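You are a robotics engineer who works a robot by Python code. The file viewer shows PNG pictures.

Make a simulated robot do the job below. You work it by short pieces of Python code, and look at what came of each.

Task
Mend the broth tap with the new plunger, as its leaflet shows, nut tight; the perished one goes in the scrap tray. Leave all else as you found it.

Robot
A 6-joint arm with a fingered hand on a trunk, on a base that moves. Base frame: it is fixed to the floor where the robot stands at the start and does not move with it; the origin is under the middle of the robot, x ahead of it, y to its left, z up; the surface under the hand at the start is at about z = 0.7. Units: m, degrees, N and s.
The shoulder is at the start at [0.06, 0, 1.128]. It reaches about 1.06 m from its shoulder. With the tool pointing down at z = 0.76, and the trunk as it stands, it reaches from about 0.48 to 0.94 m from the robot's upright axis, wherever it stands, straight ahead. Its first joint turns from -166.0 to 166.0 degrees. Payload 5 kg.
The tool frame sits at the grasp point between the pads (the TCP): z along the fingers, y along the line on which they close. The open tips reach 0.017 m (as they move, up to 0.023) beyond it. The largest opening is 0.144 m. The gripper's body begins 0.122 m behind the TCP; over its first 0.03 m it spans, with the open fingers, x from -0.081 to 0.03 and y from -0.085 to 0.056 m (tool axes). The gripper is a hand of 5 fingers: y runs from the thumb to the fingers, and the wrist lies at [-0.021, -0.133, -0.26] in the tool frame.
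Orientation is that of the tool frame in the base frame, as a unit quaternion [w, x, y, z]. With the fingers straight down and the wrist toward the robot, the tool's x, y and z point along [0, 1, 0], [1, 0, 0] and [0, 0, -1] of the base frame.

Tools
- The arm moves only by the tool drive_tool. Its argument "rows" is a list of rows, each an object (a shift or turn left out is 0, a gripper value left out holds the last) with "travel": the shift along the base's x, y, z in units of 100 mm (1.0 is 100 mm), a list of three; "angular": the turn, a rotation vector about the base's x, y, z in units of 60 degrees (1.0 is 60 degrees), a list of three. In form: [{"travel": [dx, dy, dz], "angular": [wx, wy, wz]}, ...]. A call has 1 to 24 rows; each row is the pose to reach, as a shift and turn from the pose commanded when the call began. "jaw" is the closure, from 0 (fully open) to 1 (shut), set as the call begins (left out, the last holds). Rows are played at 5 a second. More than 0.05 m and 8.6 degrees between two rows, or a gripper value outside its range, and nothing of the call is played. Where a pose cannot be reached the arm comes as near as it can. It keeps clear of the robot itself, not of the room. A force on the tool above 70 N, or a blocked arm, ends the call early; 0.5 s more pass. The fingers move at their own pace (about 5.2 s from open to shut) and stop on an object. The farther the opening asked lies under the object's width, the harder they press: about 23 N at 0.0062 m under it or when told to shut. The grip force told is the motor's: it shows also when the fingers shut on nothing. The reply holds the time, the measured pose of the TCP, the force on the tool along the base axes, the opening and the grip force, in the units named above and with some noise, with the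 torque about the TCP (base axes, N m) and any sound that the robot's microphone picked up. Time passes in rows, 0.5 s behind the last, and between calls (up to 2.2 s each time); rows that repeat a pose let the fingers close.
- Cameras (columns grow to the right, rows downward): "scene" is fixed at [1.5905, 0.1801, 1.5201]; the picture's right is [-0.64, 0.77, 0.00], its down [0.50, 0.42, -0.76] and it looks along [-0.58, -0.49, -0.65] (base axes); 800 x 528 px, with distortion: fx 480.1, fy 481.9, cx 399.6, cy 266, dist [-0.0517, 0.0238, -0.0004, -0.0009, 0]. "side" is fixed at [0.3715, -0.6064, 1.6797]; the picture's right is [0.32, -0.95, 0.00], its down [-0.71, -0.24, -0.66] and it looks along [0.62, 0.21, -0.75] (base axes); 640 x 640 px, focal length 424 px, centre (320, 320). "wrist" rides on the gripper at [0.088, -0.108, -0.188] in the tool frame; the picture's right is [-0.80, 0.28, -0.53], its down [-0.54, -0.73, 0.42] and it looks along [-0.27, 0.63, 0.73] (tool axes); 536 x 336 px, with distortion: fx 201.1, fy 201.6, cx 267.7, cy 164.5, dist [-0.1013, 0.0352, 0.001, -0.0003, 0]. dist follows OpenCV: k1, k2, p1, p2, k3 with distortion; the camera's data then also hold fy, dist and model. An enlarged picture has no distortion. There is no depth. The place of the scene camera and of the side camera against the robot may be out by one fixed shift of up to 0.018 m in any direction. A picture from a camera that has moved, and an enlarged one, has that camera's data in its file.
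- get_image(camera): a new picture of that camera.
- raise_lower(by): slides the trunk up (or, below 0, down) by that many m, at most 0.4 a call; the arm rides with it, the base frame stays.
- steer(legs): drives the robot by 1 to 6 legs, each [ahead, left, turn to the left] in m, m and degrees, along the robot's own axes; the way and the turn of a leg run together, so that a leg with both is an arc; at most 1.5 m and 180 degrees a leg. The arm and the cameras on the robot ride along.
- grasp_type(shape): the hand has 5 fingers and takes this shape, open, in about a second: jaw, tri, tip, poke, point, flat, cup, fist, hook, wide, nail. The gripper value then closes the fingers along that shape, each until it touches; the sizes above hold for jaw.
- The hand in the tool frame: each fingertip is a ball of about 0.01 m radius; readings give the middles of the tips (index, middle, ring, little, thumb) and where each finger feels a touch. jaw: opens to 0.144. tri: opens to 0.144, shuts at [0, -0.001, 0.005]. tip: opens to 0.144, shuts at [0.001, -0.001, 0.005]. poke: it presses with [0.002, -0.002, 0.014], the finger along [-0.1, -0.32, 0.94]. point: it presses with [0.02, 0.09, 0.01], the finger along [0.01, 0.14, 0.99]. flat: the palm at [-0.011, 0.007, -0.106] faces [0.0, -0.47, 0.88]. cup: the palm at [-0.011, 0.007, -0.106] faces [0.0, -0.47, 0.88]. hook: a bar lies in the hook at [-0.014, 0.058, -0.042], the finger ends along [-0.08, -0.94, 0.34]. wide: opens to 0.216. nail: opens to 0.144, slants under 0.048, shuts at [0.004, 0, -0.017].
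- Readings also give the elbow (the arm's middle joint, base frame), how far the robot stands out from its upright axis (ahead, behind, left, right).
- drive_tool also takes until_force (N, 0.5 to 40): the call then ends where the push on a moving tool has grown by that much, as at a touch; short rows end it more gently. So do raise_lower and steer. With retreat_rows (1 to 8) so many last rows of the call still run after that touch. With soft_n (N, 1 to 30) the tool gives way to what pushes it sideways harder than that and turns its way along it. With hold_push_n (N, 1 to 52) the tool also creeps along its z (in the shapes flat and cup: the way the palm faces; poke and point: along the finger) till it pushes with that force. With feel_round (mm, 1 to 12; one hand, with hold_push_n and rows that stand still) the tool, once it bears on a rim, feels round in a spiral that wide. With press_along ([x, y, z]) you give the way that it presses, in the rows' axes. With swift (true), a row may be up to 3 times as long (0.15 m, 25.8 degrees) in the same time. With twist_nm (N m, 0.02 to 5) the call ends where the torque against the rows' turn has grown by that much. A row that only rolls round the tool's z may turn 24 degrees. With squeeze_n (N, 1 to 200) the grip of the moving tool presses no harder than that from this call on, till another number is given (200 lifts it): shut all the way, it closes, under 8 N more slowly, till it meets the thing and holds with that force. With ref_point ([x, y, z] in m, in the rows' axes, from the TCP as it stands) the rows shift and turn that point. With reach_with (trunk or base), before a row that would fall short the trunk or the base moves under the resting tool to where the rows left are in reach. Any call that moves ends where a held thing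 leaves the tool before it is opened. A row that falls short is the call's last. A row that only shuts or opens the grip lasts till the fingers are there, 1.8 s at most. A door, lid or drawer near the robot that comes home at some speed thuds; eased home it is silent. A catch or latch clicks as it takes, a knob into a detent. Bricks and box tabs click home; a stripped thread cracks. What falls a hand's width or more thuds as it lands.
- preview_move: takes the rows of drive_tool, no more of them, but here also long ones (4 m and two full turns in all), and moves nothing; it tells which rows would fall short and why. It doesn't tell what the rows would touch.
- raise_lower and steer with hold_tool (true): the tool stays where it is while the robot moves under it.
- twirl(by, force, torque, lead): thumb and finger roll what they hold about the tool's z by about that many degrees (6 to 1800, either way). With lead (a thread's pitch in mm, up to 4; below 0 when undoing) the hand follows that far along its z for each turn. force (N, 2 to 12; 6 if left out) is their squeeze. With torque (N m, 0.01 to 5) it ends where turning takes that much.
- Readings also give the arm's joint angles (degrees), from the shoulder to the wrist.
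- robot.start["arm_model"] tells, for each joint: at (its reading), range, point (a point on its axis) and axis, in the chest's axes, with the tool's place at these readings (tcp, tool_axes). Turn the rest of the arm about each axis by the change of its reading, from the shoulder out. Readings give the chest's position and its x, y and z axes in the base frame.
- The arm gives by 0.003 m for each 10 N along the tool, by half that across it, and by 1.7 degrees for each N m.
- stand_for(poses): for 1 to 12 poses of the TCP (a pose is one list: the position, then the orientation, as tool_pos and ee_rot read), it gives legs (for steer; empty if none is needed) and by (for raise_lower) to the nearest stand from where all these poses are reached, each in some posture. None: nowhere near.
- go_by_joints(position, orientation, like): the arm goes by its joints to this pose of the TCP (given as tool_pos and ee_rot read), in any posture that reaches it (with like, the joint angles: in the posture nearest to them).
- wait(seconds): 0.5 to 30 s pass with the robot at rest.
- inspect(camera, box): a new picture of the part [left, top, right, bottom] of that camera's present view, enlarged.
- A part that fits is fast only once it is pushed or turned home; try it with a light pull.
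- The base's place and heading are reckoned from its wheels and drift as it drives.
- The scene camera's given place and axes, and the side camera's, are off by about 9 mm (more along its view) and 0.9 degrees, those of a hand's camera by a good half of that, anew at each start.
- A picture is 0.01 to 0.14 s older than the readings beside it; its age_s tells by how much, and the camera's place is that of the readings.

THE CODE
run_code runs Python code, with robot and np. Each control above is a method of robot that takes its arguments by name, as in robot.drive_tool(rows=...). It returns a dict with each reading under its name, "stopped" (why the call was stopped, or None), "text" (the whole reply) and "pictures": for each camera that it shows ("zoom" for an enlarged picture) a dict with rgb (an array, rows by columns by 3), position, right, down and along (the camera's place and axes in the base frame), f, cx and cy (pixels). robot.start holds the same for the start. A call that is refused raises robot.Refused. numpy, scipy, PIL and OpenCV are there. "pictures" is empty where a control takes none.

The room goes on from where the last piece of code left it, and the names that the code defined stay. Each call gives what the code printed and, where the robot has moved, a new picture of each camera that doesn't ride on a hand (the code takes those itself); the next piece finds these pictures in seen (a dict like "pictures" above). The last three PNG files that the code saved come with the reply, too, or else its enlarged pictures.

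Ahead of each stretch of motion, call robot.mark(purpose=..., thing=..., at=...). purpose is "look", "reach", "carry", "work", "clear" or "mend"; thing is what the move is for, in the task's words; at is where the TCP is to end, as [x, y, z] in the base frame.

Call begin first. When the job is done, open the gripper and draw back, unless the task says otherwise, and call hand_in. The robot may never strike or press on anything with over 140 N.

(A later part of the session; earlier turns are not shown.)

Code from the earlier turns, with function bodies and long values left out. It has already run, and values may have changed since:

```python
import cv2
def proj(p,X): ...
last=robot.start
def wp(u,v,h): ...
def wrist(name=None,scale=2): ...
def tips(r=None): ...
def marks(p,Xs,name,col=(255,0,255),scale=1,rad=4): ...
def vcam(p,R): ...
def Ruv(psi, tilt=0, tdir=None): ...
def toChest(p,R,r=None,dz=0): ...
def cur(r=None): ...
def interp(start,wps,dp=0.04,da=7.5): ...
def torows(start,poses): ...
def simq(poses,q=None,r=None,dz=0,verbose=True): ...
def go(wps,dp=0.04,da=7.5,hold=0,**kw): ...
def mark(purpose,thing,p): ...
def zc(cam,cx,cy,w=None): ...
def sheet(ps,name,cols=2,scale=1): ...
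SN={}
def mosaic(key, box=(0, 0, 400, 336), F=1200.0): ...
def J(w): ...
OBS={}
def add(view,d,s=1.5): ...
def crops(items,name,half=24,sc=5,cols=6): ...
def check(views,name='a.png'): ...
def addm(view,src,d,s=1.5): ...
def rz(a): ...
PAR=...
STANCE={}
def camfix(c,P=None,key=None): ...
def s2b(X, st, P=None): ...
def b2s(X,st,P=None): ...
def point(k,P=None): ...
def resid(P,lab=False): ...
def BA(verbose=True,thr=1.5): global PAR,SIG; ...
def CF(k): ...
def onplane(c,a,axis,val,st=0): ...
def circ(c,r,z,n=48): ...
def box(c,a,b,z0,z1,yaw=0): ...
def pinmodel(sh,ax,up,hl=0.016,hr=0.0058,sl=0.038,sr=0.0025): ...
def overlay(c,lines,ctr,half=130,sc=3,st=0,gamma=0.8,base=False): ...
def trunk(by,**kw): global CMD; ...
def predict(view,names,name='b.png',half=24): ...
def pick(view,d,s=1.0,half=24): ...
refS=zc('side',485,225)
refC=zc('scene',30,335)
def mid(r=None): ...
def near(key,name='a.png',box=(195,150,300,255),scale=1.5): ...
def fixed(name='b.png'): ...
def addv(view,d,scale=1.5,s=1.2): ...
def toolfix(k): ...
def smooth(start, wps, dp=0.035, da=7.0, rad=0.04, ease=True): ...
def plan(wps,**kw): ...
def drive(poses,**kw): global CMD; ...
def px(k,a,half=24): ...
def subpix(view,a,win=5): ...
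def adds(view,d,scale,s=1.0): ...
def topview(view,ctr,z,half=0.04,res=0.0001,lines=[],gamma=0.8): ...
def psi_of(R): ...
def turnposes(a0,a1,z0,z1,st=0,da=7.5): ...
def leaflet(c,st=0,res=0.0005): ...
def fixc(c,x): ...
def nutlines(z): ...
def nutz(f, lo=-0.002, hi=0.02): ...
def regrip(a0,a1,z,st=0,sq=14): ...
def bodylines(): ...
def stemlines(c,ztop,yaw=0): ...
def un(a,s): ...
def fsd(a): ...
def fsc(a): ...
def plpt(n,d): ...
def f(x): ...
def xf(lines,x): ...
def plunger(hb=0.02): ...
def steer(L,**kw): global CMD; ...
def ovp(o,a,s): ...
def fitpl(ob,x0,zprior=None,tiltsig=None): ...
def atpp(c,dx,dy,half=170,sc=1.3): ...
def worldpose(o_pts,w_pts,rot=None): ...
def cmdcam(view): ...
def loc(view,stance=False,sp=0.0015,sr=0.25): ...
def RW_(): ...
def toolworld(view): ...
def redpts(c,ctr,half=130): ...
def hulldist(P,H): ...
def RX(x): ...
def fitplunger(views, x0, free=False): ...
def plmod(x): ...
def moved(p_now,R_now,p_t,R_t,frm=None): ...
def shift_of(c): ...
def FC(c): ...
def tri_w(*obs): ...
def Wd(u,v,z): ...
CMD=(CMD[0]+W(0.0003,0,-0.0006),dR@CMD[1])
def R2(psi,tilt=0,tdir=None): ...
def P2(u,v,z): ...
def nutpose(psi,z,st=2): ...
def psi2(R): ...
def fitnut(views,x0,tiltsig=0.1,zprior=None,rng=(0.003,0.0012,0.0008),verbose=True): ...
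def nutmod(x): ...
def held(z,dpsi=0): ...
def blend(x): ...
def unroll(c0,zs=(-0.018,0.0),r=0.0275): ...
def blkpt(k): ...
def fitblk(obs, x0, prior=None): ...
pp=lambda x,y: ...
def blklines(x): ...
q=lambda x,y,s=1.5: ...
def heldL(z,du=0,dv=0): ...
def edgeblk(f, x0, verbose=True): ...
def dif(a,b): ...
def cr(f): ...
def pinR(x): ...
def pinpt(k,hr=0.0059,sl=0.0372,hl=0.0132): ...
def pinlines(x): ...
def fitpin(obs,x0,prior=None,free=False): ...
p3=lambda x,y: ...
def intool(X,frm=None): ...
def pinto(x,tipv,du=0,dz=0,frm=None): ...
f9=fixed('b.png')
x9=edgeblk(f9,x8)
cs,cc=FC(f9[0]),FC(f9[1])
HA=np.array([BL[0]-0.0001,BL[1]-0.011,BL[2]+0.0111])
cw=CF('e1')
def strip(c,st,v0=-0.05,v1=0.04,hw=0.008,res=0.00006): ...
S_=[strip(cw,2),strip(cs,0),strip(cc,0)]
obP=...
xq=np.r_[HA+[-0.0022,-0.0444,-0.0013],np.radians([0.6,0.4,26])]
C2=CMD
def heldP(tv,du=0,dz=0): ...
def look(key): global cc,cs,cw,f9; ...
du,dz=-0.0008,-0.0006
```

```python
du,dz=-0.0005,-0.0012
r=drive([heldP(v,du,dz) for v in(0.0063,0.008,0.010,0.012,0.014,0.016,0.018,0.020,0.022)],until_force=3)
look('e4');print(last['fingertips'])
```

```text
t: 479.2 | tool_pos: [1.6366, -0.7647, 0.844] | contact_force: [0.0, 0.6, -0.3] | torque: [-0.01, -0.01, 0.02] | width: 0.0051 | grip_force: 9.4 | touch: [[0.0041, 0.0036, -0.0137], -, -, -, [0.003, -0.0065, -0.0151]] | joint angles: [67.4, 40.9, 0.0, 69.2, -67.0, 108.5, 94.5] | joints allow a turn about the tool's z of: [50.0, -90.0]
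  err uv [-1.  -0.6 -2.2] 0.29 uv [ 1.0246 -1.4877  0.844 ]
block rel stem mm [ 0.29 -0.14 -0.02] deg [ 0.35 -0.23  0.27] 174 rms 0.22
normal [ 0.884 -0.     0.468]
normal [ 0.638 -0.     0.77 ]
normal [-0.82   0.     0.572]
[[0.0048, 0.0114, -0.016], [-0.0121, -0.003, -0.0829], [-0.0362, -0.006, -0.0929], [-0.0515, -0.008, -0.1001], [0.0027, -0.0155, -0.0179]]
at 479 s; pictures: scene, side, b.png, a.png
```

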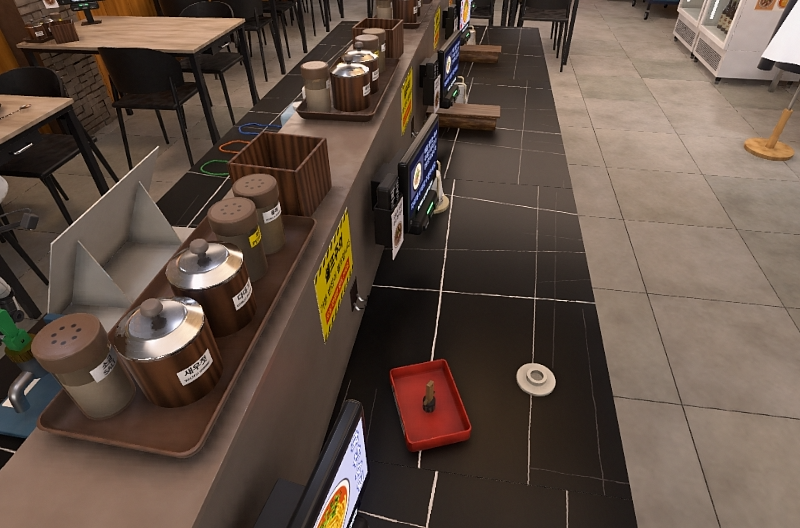

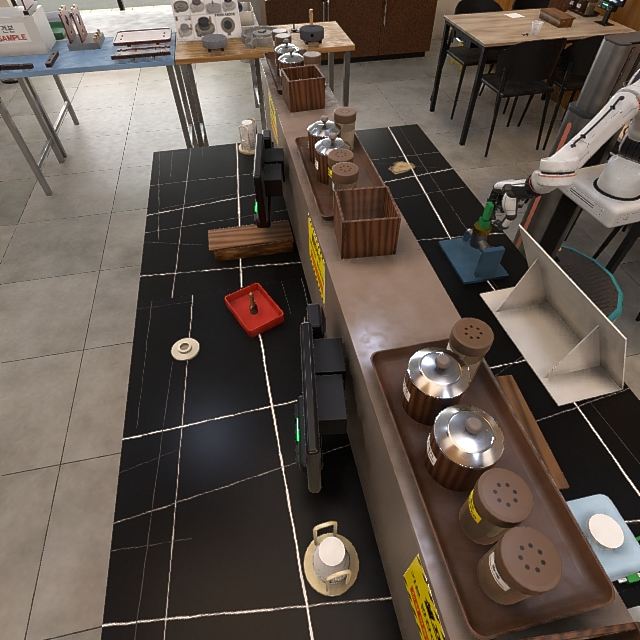

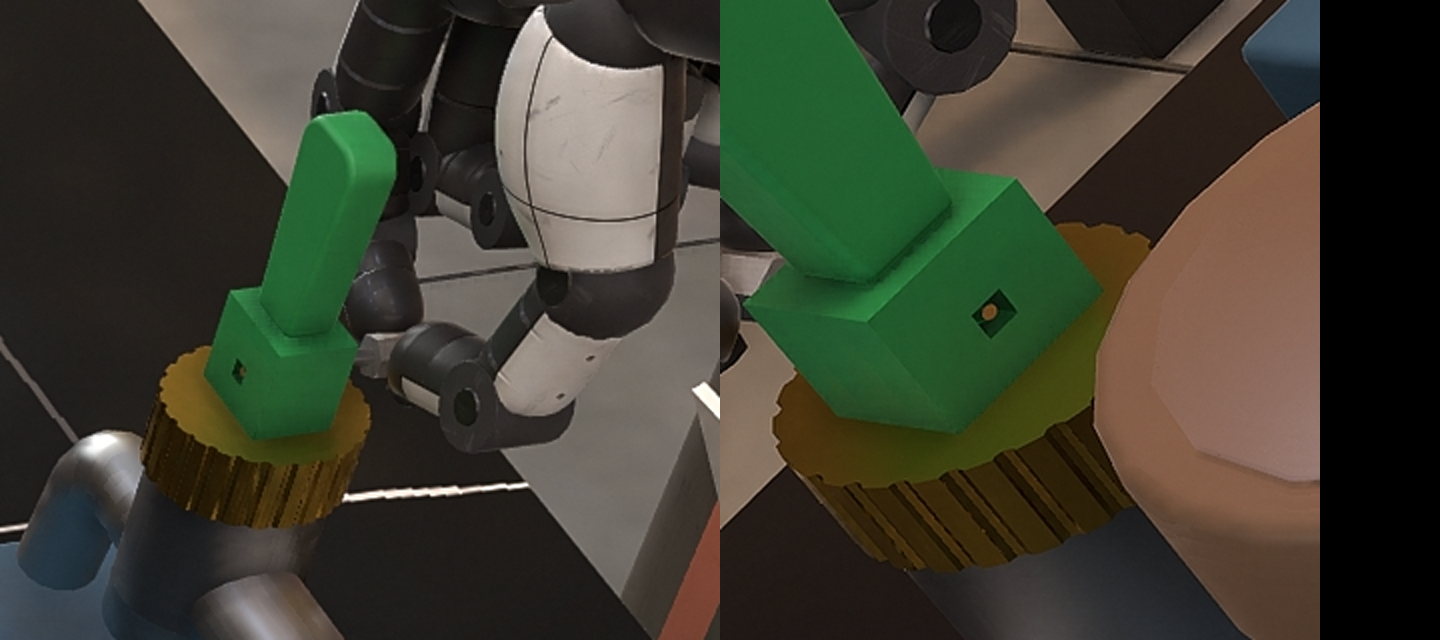

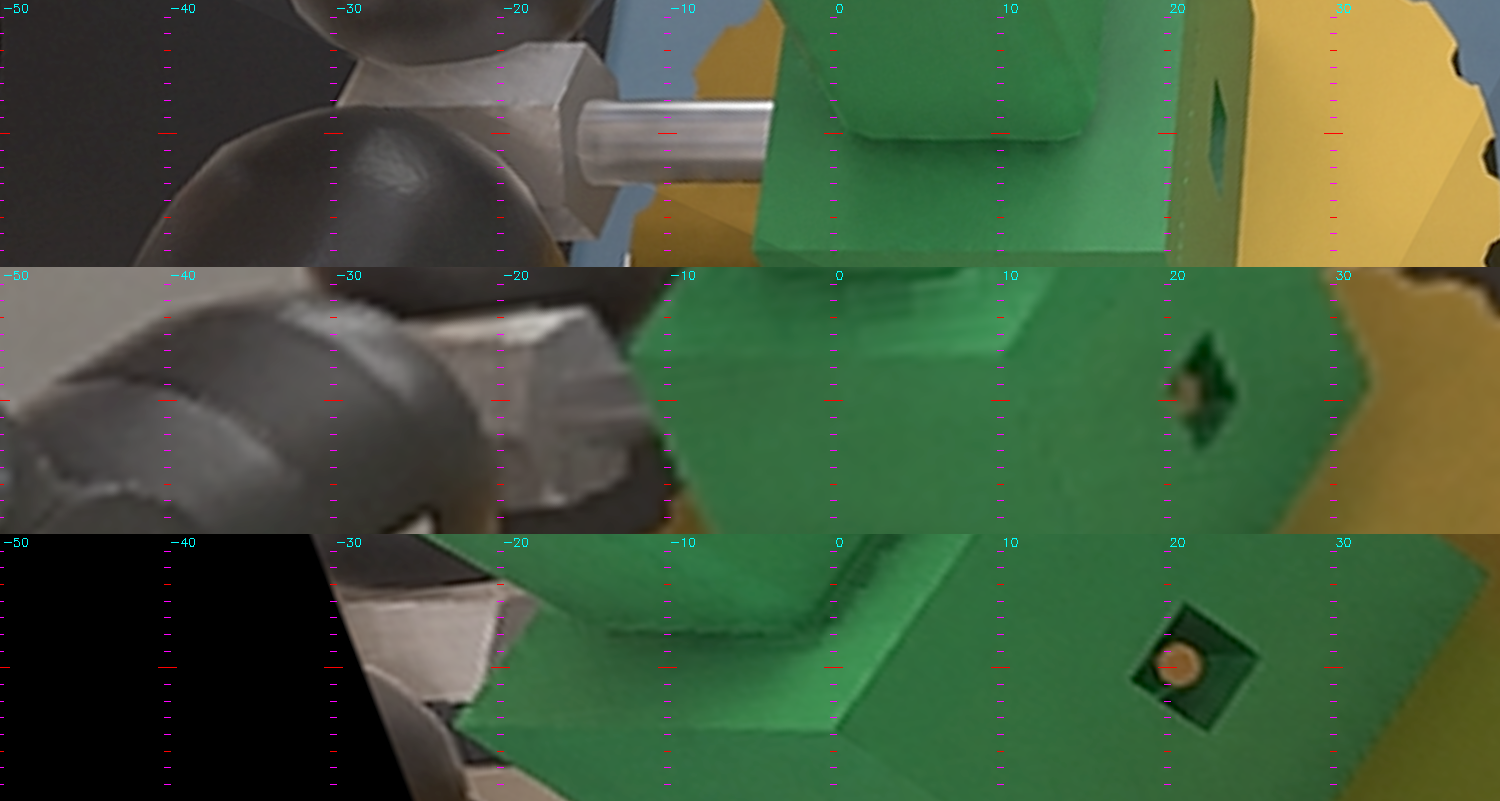

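```python
r=drive([heldP(v,du,dz) for v in(0.0245,0.027,0.0295,0.032,0.034,0.0355,0.0368,0.038,0.0387)],until_force=3)
look('e5');print(last['fingertips'],r['text'][-200:])
sheet([strip(FC(refS),0)[0],strip(cs,0)[0],strip(FC(refC),0)[0],strip(cc,0)[0]],'c.png',1)
sheet([SN['e5']],'a.png',1,1.5)
```

```text
t: 481.4 | tool_pos: [1.6259, -0.7505, 0.8446] | contact_force: [0.4, -2.5, 0.7] | torque: [0.04, 0.02, 0.03] | width: 0.0047 | grip_force: 8.7 | touch: [[0.0039, 0.0039, -0.0144], -, -, -, [0.0045, -0.0074, -0.015]] | joint angles: [68.1, 43.6, 0.0, 64.6, -68.1, 110.2, 92.1] | joints allow a turn about the tool's z of: [40.0, -90.0]
  err uv [-2.4  0.4 -1.6] 0.43 uv [ 1.0226 -1.4701  0.8446]
block rel stem mm [0.79 1.76 0.06] deg [ 0.06 -0.21 -1.  ] 155 rms 0.22
normal [ 0.884 -0.     0.468]
normal [ 0.638 -0.     0.77 ]
normal [-0.82   0.     0.572]
[[0.0048, 0.0114, -0.016], [-0.0121, -0.003, -0.0829], [-0.0362, -0.006, -0.0929], [-0.0515, -0.008, -0.1001], [0.0027, -0.0155, -0.0179]] : [2.1629, -1.1474, -142.1]
stands out: [0.37, 0.319, 0.319, 0.754]
chest position: [2.1578, -1.1486, 0.967]
chest axes: [[-0.7896, -0.6136, -0.0002], [0.6136, -0.7896, 0.0014], [-0.0011, 0.001, 1.0]]
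normal [ 0.639 -0.     0.77 ]
normal [ 0.638 -0.     0.77 ]
normal [-0.82   0.     0.572]
normal [-0.82   0.     0.572]
at 481 s; pictures: scene, side, b.png, c.png, a.png
```

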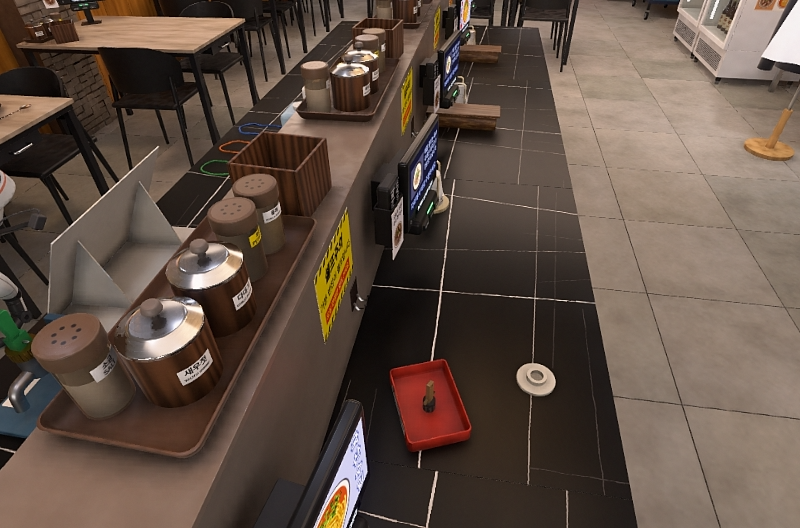

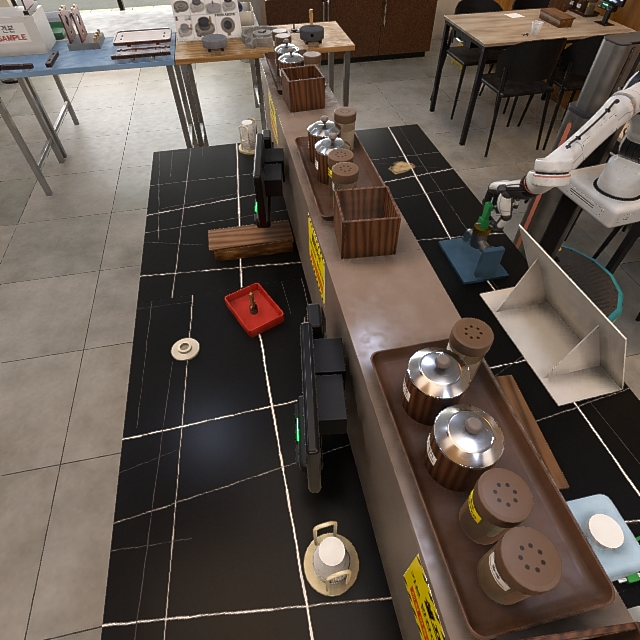

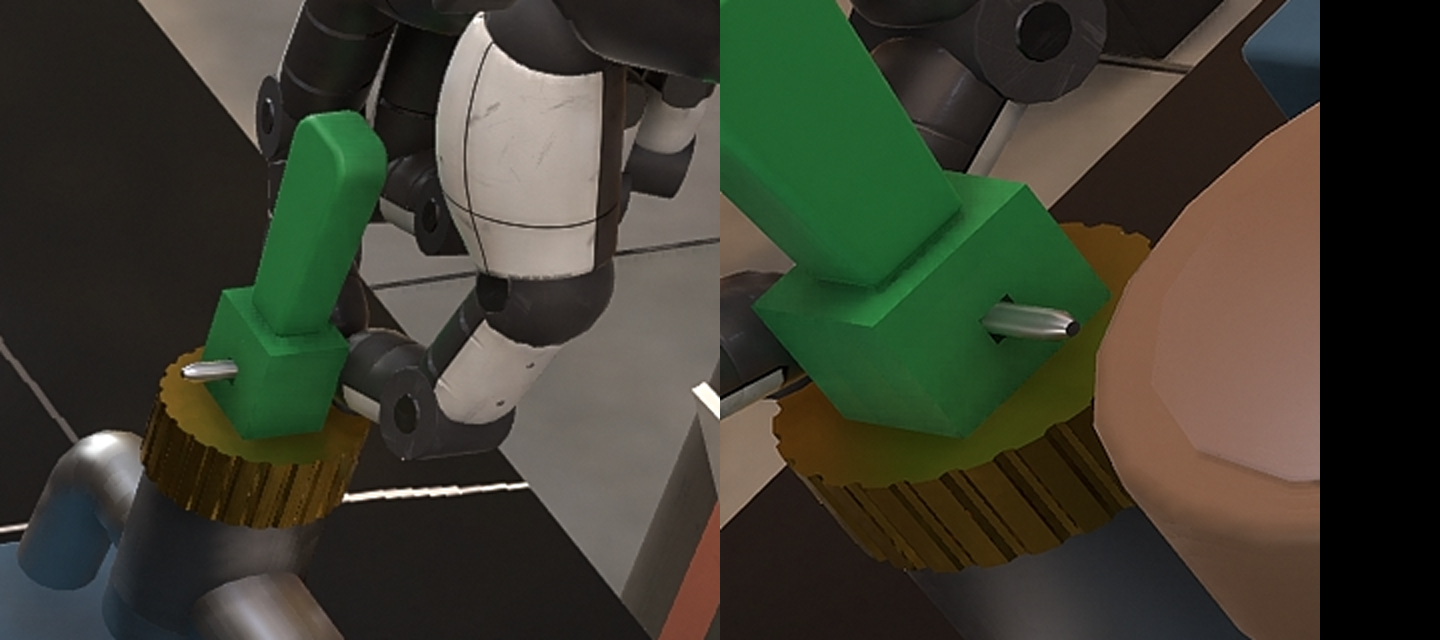

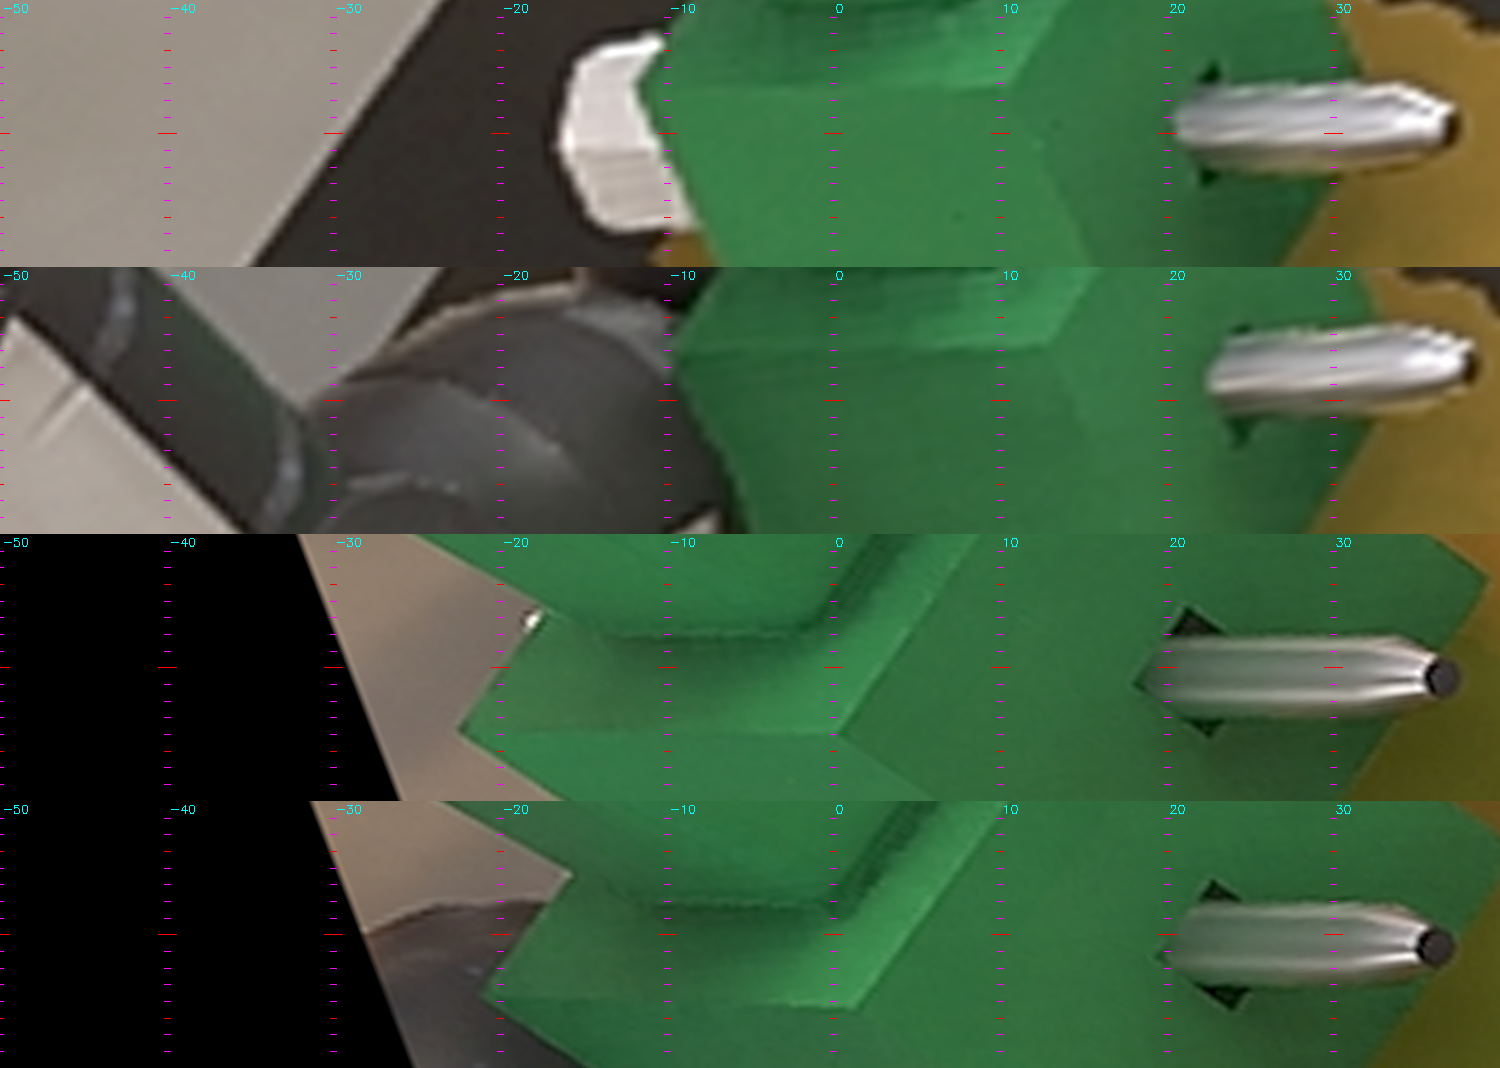

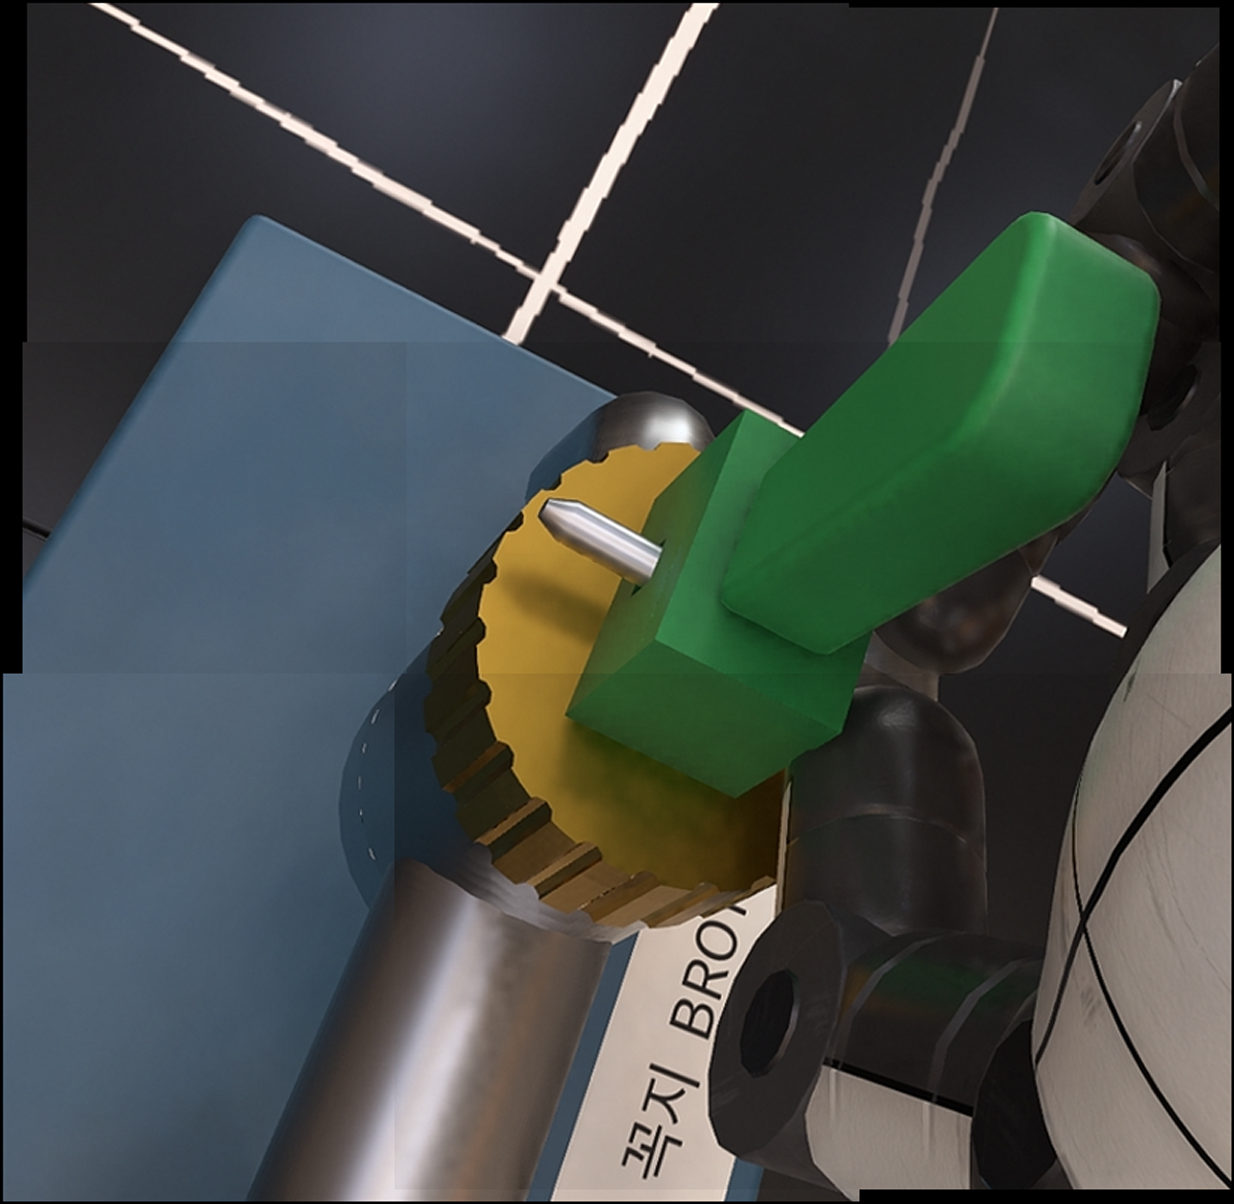

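```python
print([k for k in last.keys()])
bk=heldP(0.0387-0.018,du,dz-0.001)
mark('clear','pin',bk[0])
r=drive([CMD]*3+smooth(CMD,[bk],dp=0.007),jaw=J(0.019))
look('e6');print(last['fingertips'])
sheet([strip(FC(refS),0)[0],strip(cs,0)[0],strip(FC(refC),0)[0],strip(cc,0)[0]],'c.png',1)
sheet([SN['e6']],'a.png',1,1.5)
```

```text
['stopped', 'text', 't', 'tool_pos', 'ee_rot', 'contact_force', 'torque', 'width', 'grip_force', 'shape', 'fingertips', 'touch', 'joint angles', 'elbow', "joints allow a turn about the tool's z of", 'trunk travel left (down, up)', 'robot x, y, heading', 'stands out', 'chest position', 'chest axes', 'pictures']
t: 484.0 | tool_pos: [1.6363, -0.7647, 0.8429] | contact_force: [0.0, 0.5, -0.7] | torque: [0.0, 0.0, -0.02] | width: 0.0199 | grip_force: 0.1 | joint angles: [67.5, 41.1, 0.0, 69.2, -66.9, 108.5, 94.8] | joints allow a turn about the tool's z of: [50.0, -90.0]
  err uv [-1.3  0.9 -2.3] 0.65 uv [ 1.0244 -1.4876  0.8429]
block rel stem mm [0.41 1.26 0.04] deg [ 0.13 -0.18 -2.66] 163 rms 0.2
normal [ 0.883 -0.     0.47 ]
normal [ 0.638 -0.     0.77 ]
normal [-0.82   0.     0.572]
[[0.0041, 0.0215, -0.0151], [-0.0129, -0.0064, -0.0682], [-0.0344, -0.0101, -0.0792], [-0.0514, -0.0118, -0.0888], [0.0026, -0.0205, -0.0182]]
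normal [ 0.639 -0.     0.77 ]
normal [ 0.638 -0.     0.77 ]
normal [-0.82   0.     0.572]
normal [-0.82   0.     0.572]
at 484 s; pictures: scene, side, b.png, c.png, a.png
```

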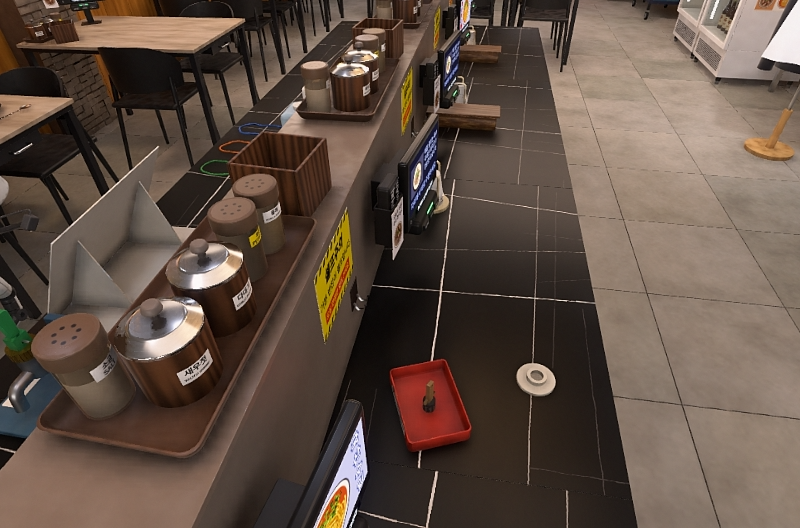

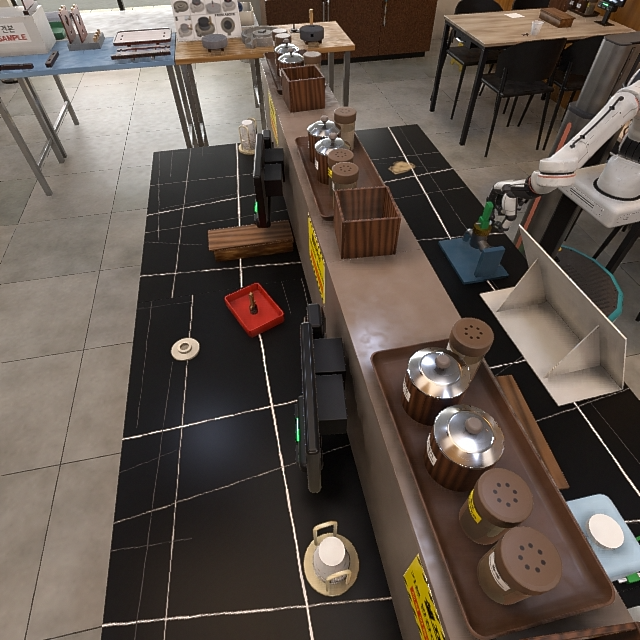

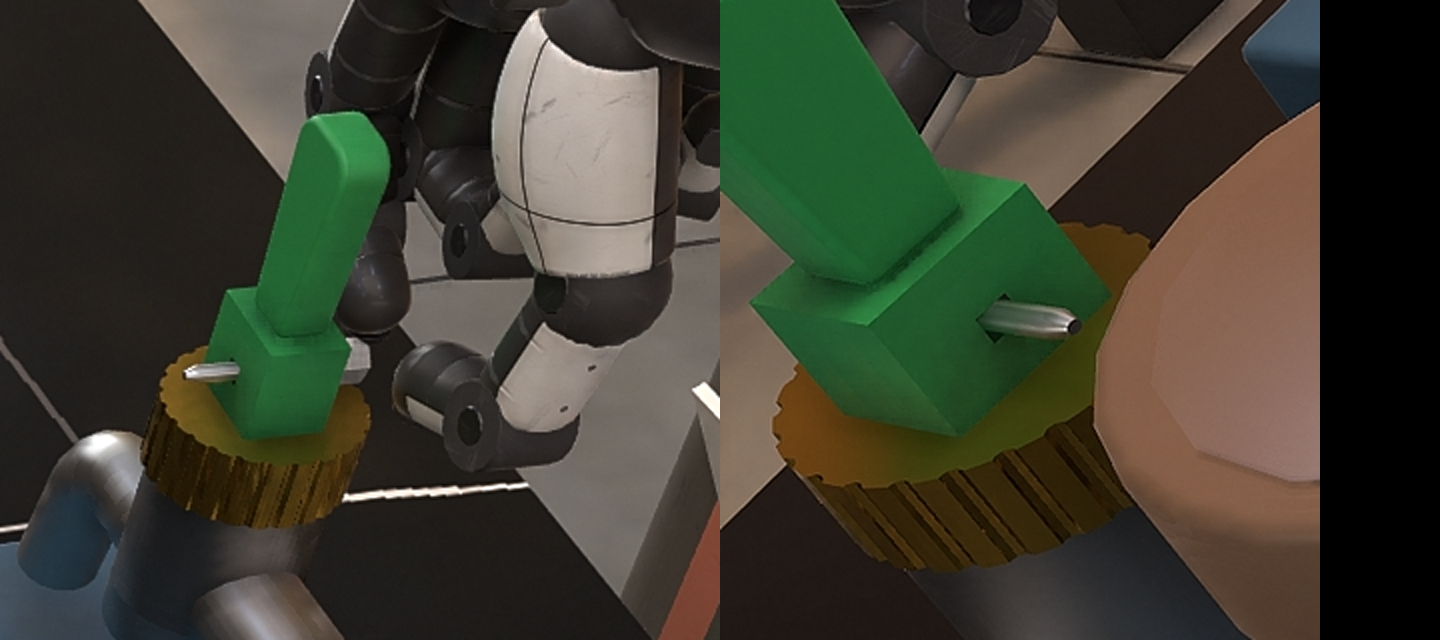

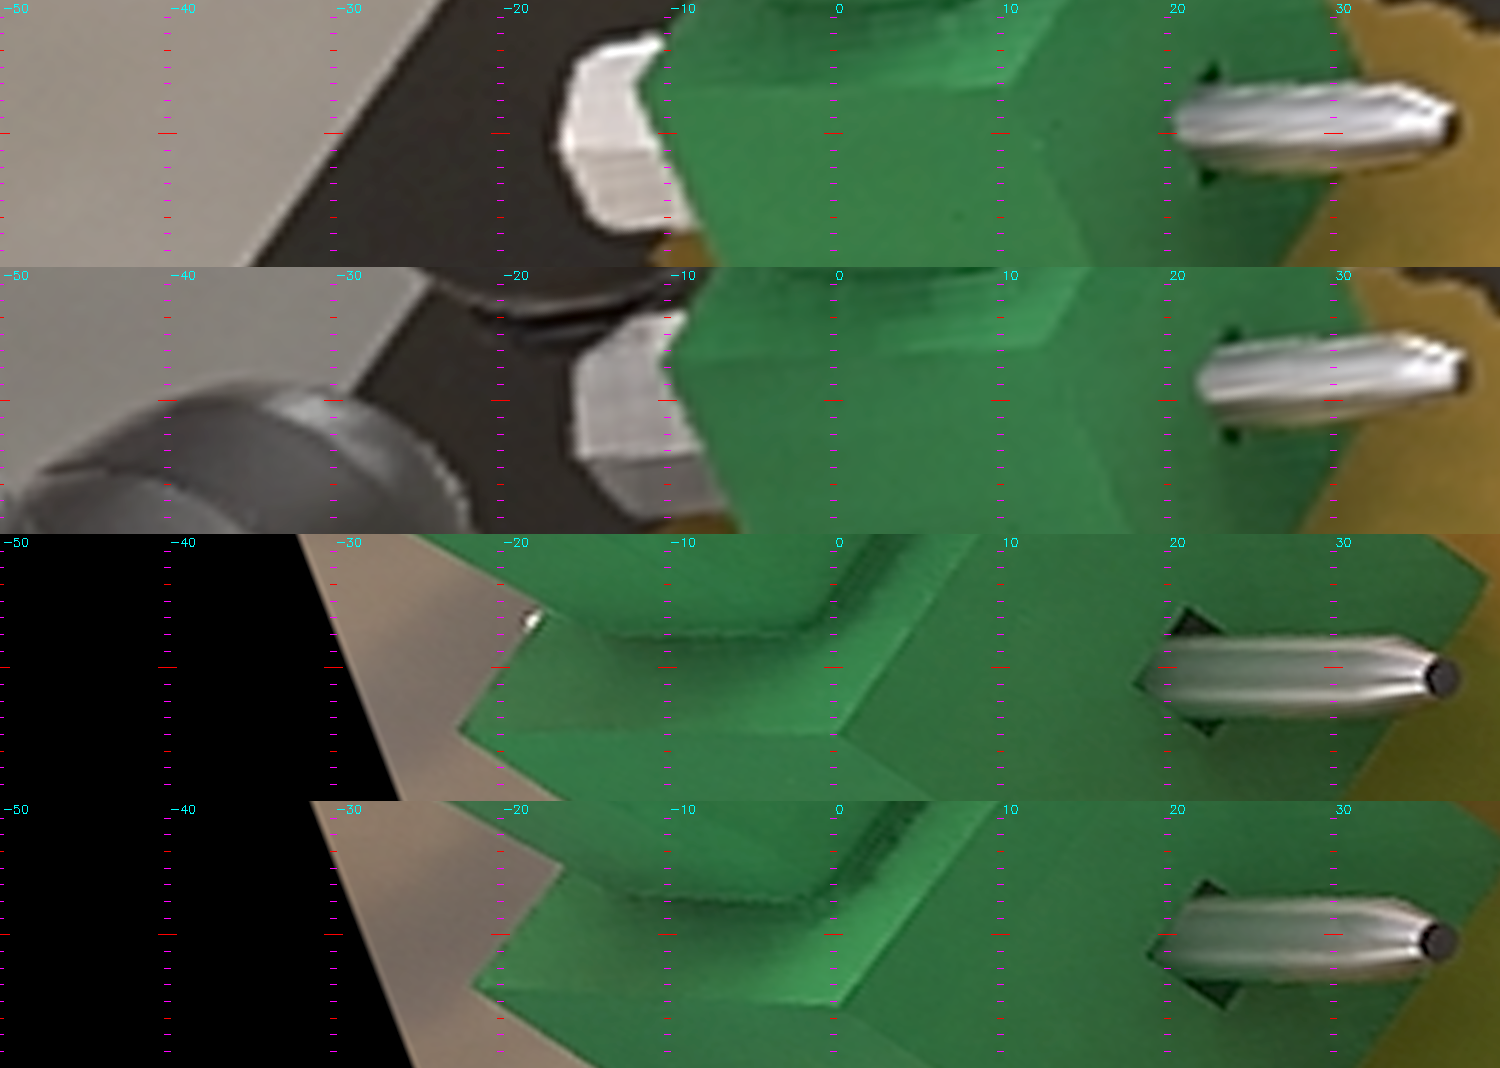

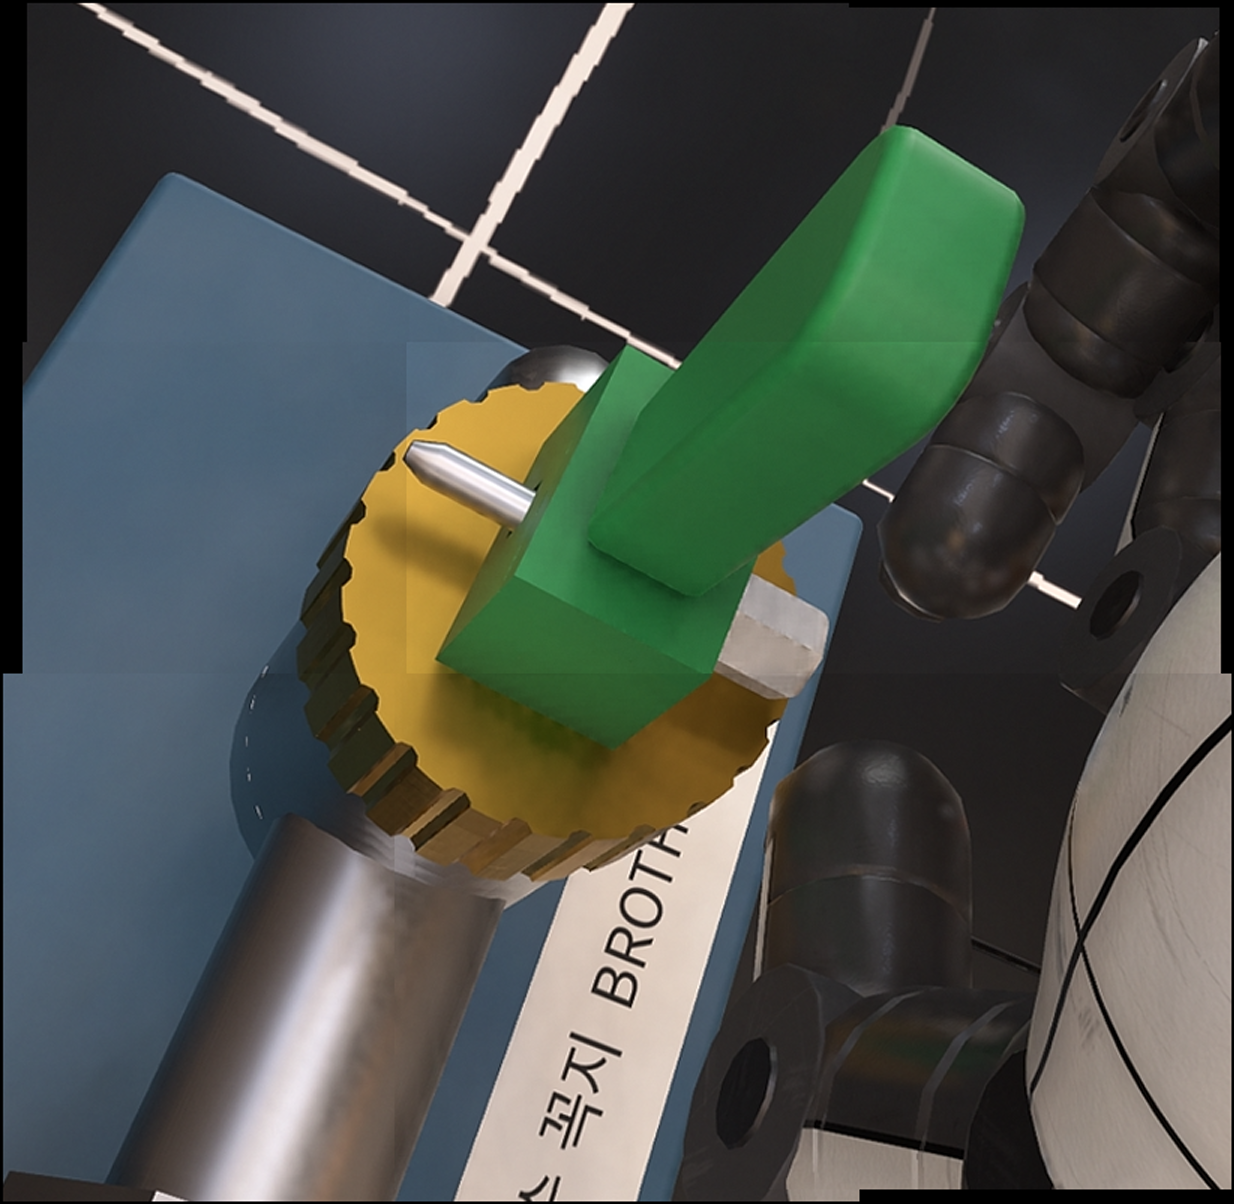

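```python
v0=0.0387-0.018
mark('work','pin',heldP(v0+0.006,du,dz-0.002)[0])
drive([heldP(v0+0.0003*i,du,dz-0.001-0.00025*i) for i in range(1,5)],jaw=1.0,squeeze_n=9)
r=drive([heldP(v0+d,du,dz-0.002) for d in(0.0024,0.0036,0.0046,0.0054,0.0062,0.007,0.0078,0.0086)],until_force=3.5)
print(r['text'][:500])
look('e7');print(last['fingertips'])
sheet([strip(FC(refS),0)[0],strip(cs,0)[0],strip(FC(refC),0)[0],strip(cc,0)[0]],'c.png',1)
sheet([SN['e7']],'a.png',1,1.0)
```

```text
t: 485.9 | tool_pos: [1.6364, -0.7647, 0.8427] | contact_force: [0.2, 0.3, -0.2] | torque: [0.02, 0.01, 0.02] | width: 0.0 | grip_force: 2.6 | joint angles: [67.5, 41.1, 0.0, 69.2, -66.9, 108.6, 94.7] | joints allow a turn about the tool's z of: [50.0, -90.0]
  err uv [-1.1 -0.4 -1.5] 0.48 uv [ 1.0245 -1.4876  0.8427]
t: 488.2 | tool_pos: [1.6333, -0.761, 0.843] | contact_force: [1.2, -2.5, 0.3] | torque: [0.05, 0.07, 0.01] | width: 0.0 | grip_force: 7.4 | joint angles: [67.7, 42.0, 0.0, 67.6, -67.3, 109.3, 94.0] | joints allow a turn about the tool's z of: [40.0, -90.0] | stopped in row 8: the force on the tool changed by as much as was asked; the commanded pose now lies on the row's line, as far along as the tool got
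  stopped; cmd [ 1.0254 -1.4828  0.8442] meas [ 1.0237 -1.4829  0.843 ]
t: 488.2
tool_pos: [1.6333, -0.761, 0.843]
ee_rot: [-0.025, 0.515, 0.856, 0.013]
contact_force: [1.2, -2.5, 0.3]
torque: [0.05, 0.07, 0.01]
width: 0.0
grip_force: 7.4
shape: nail
fingertips: [[0.0047, 0.0055, -0.0163], [-0.0124, -0.0027, -0.0826], [-0.0356, -0.0064, -0.0933], [-0.0532, -0.0067, -0.0996], [0.0031, -0.0093, -0.0186]]
joint angles: [67.7, 42.0, 0.0, 67.6, -67.3, 109.3, 94.0]
elbow: [1.879, -1.0536, 1.2067]
joints allow a turn about the tool's z of: [40.0, -90.0]
trunk travel left (
block rel stem mm [0.22 1.9  0.27] deg [-1.01 -0.36 -0.68] 150 rms 0.22
normal [ 0.882 -0.     0.472]
normal [ 0.638 -0.     0.77 ]
normal [-0.82   0.     0.572]
[[0.0047, 0.0055, -0.0163], [-0.0124, -0.0027, -0.0826], [-0.0356, -0.0064, -0.0933], [-0.0532, -0.0067, -0.0996], [0.0031, -0.0093, -0.0186]]
normal [ 0.639 -0.     0.77 ]
normal [ 0.638 -0.     0.77 ]
normal [-0.82   0.     0.572]
normal [-0.82   0.     0.572]
at 488 s; pictures: scene, side, b.png, c.png, a.png
```

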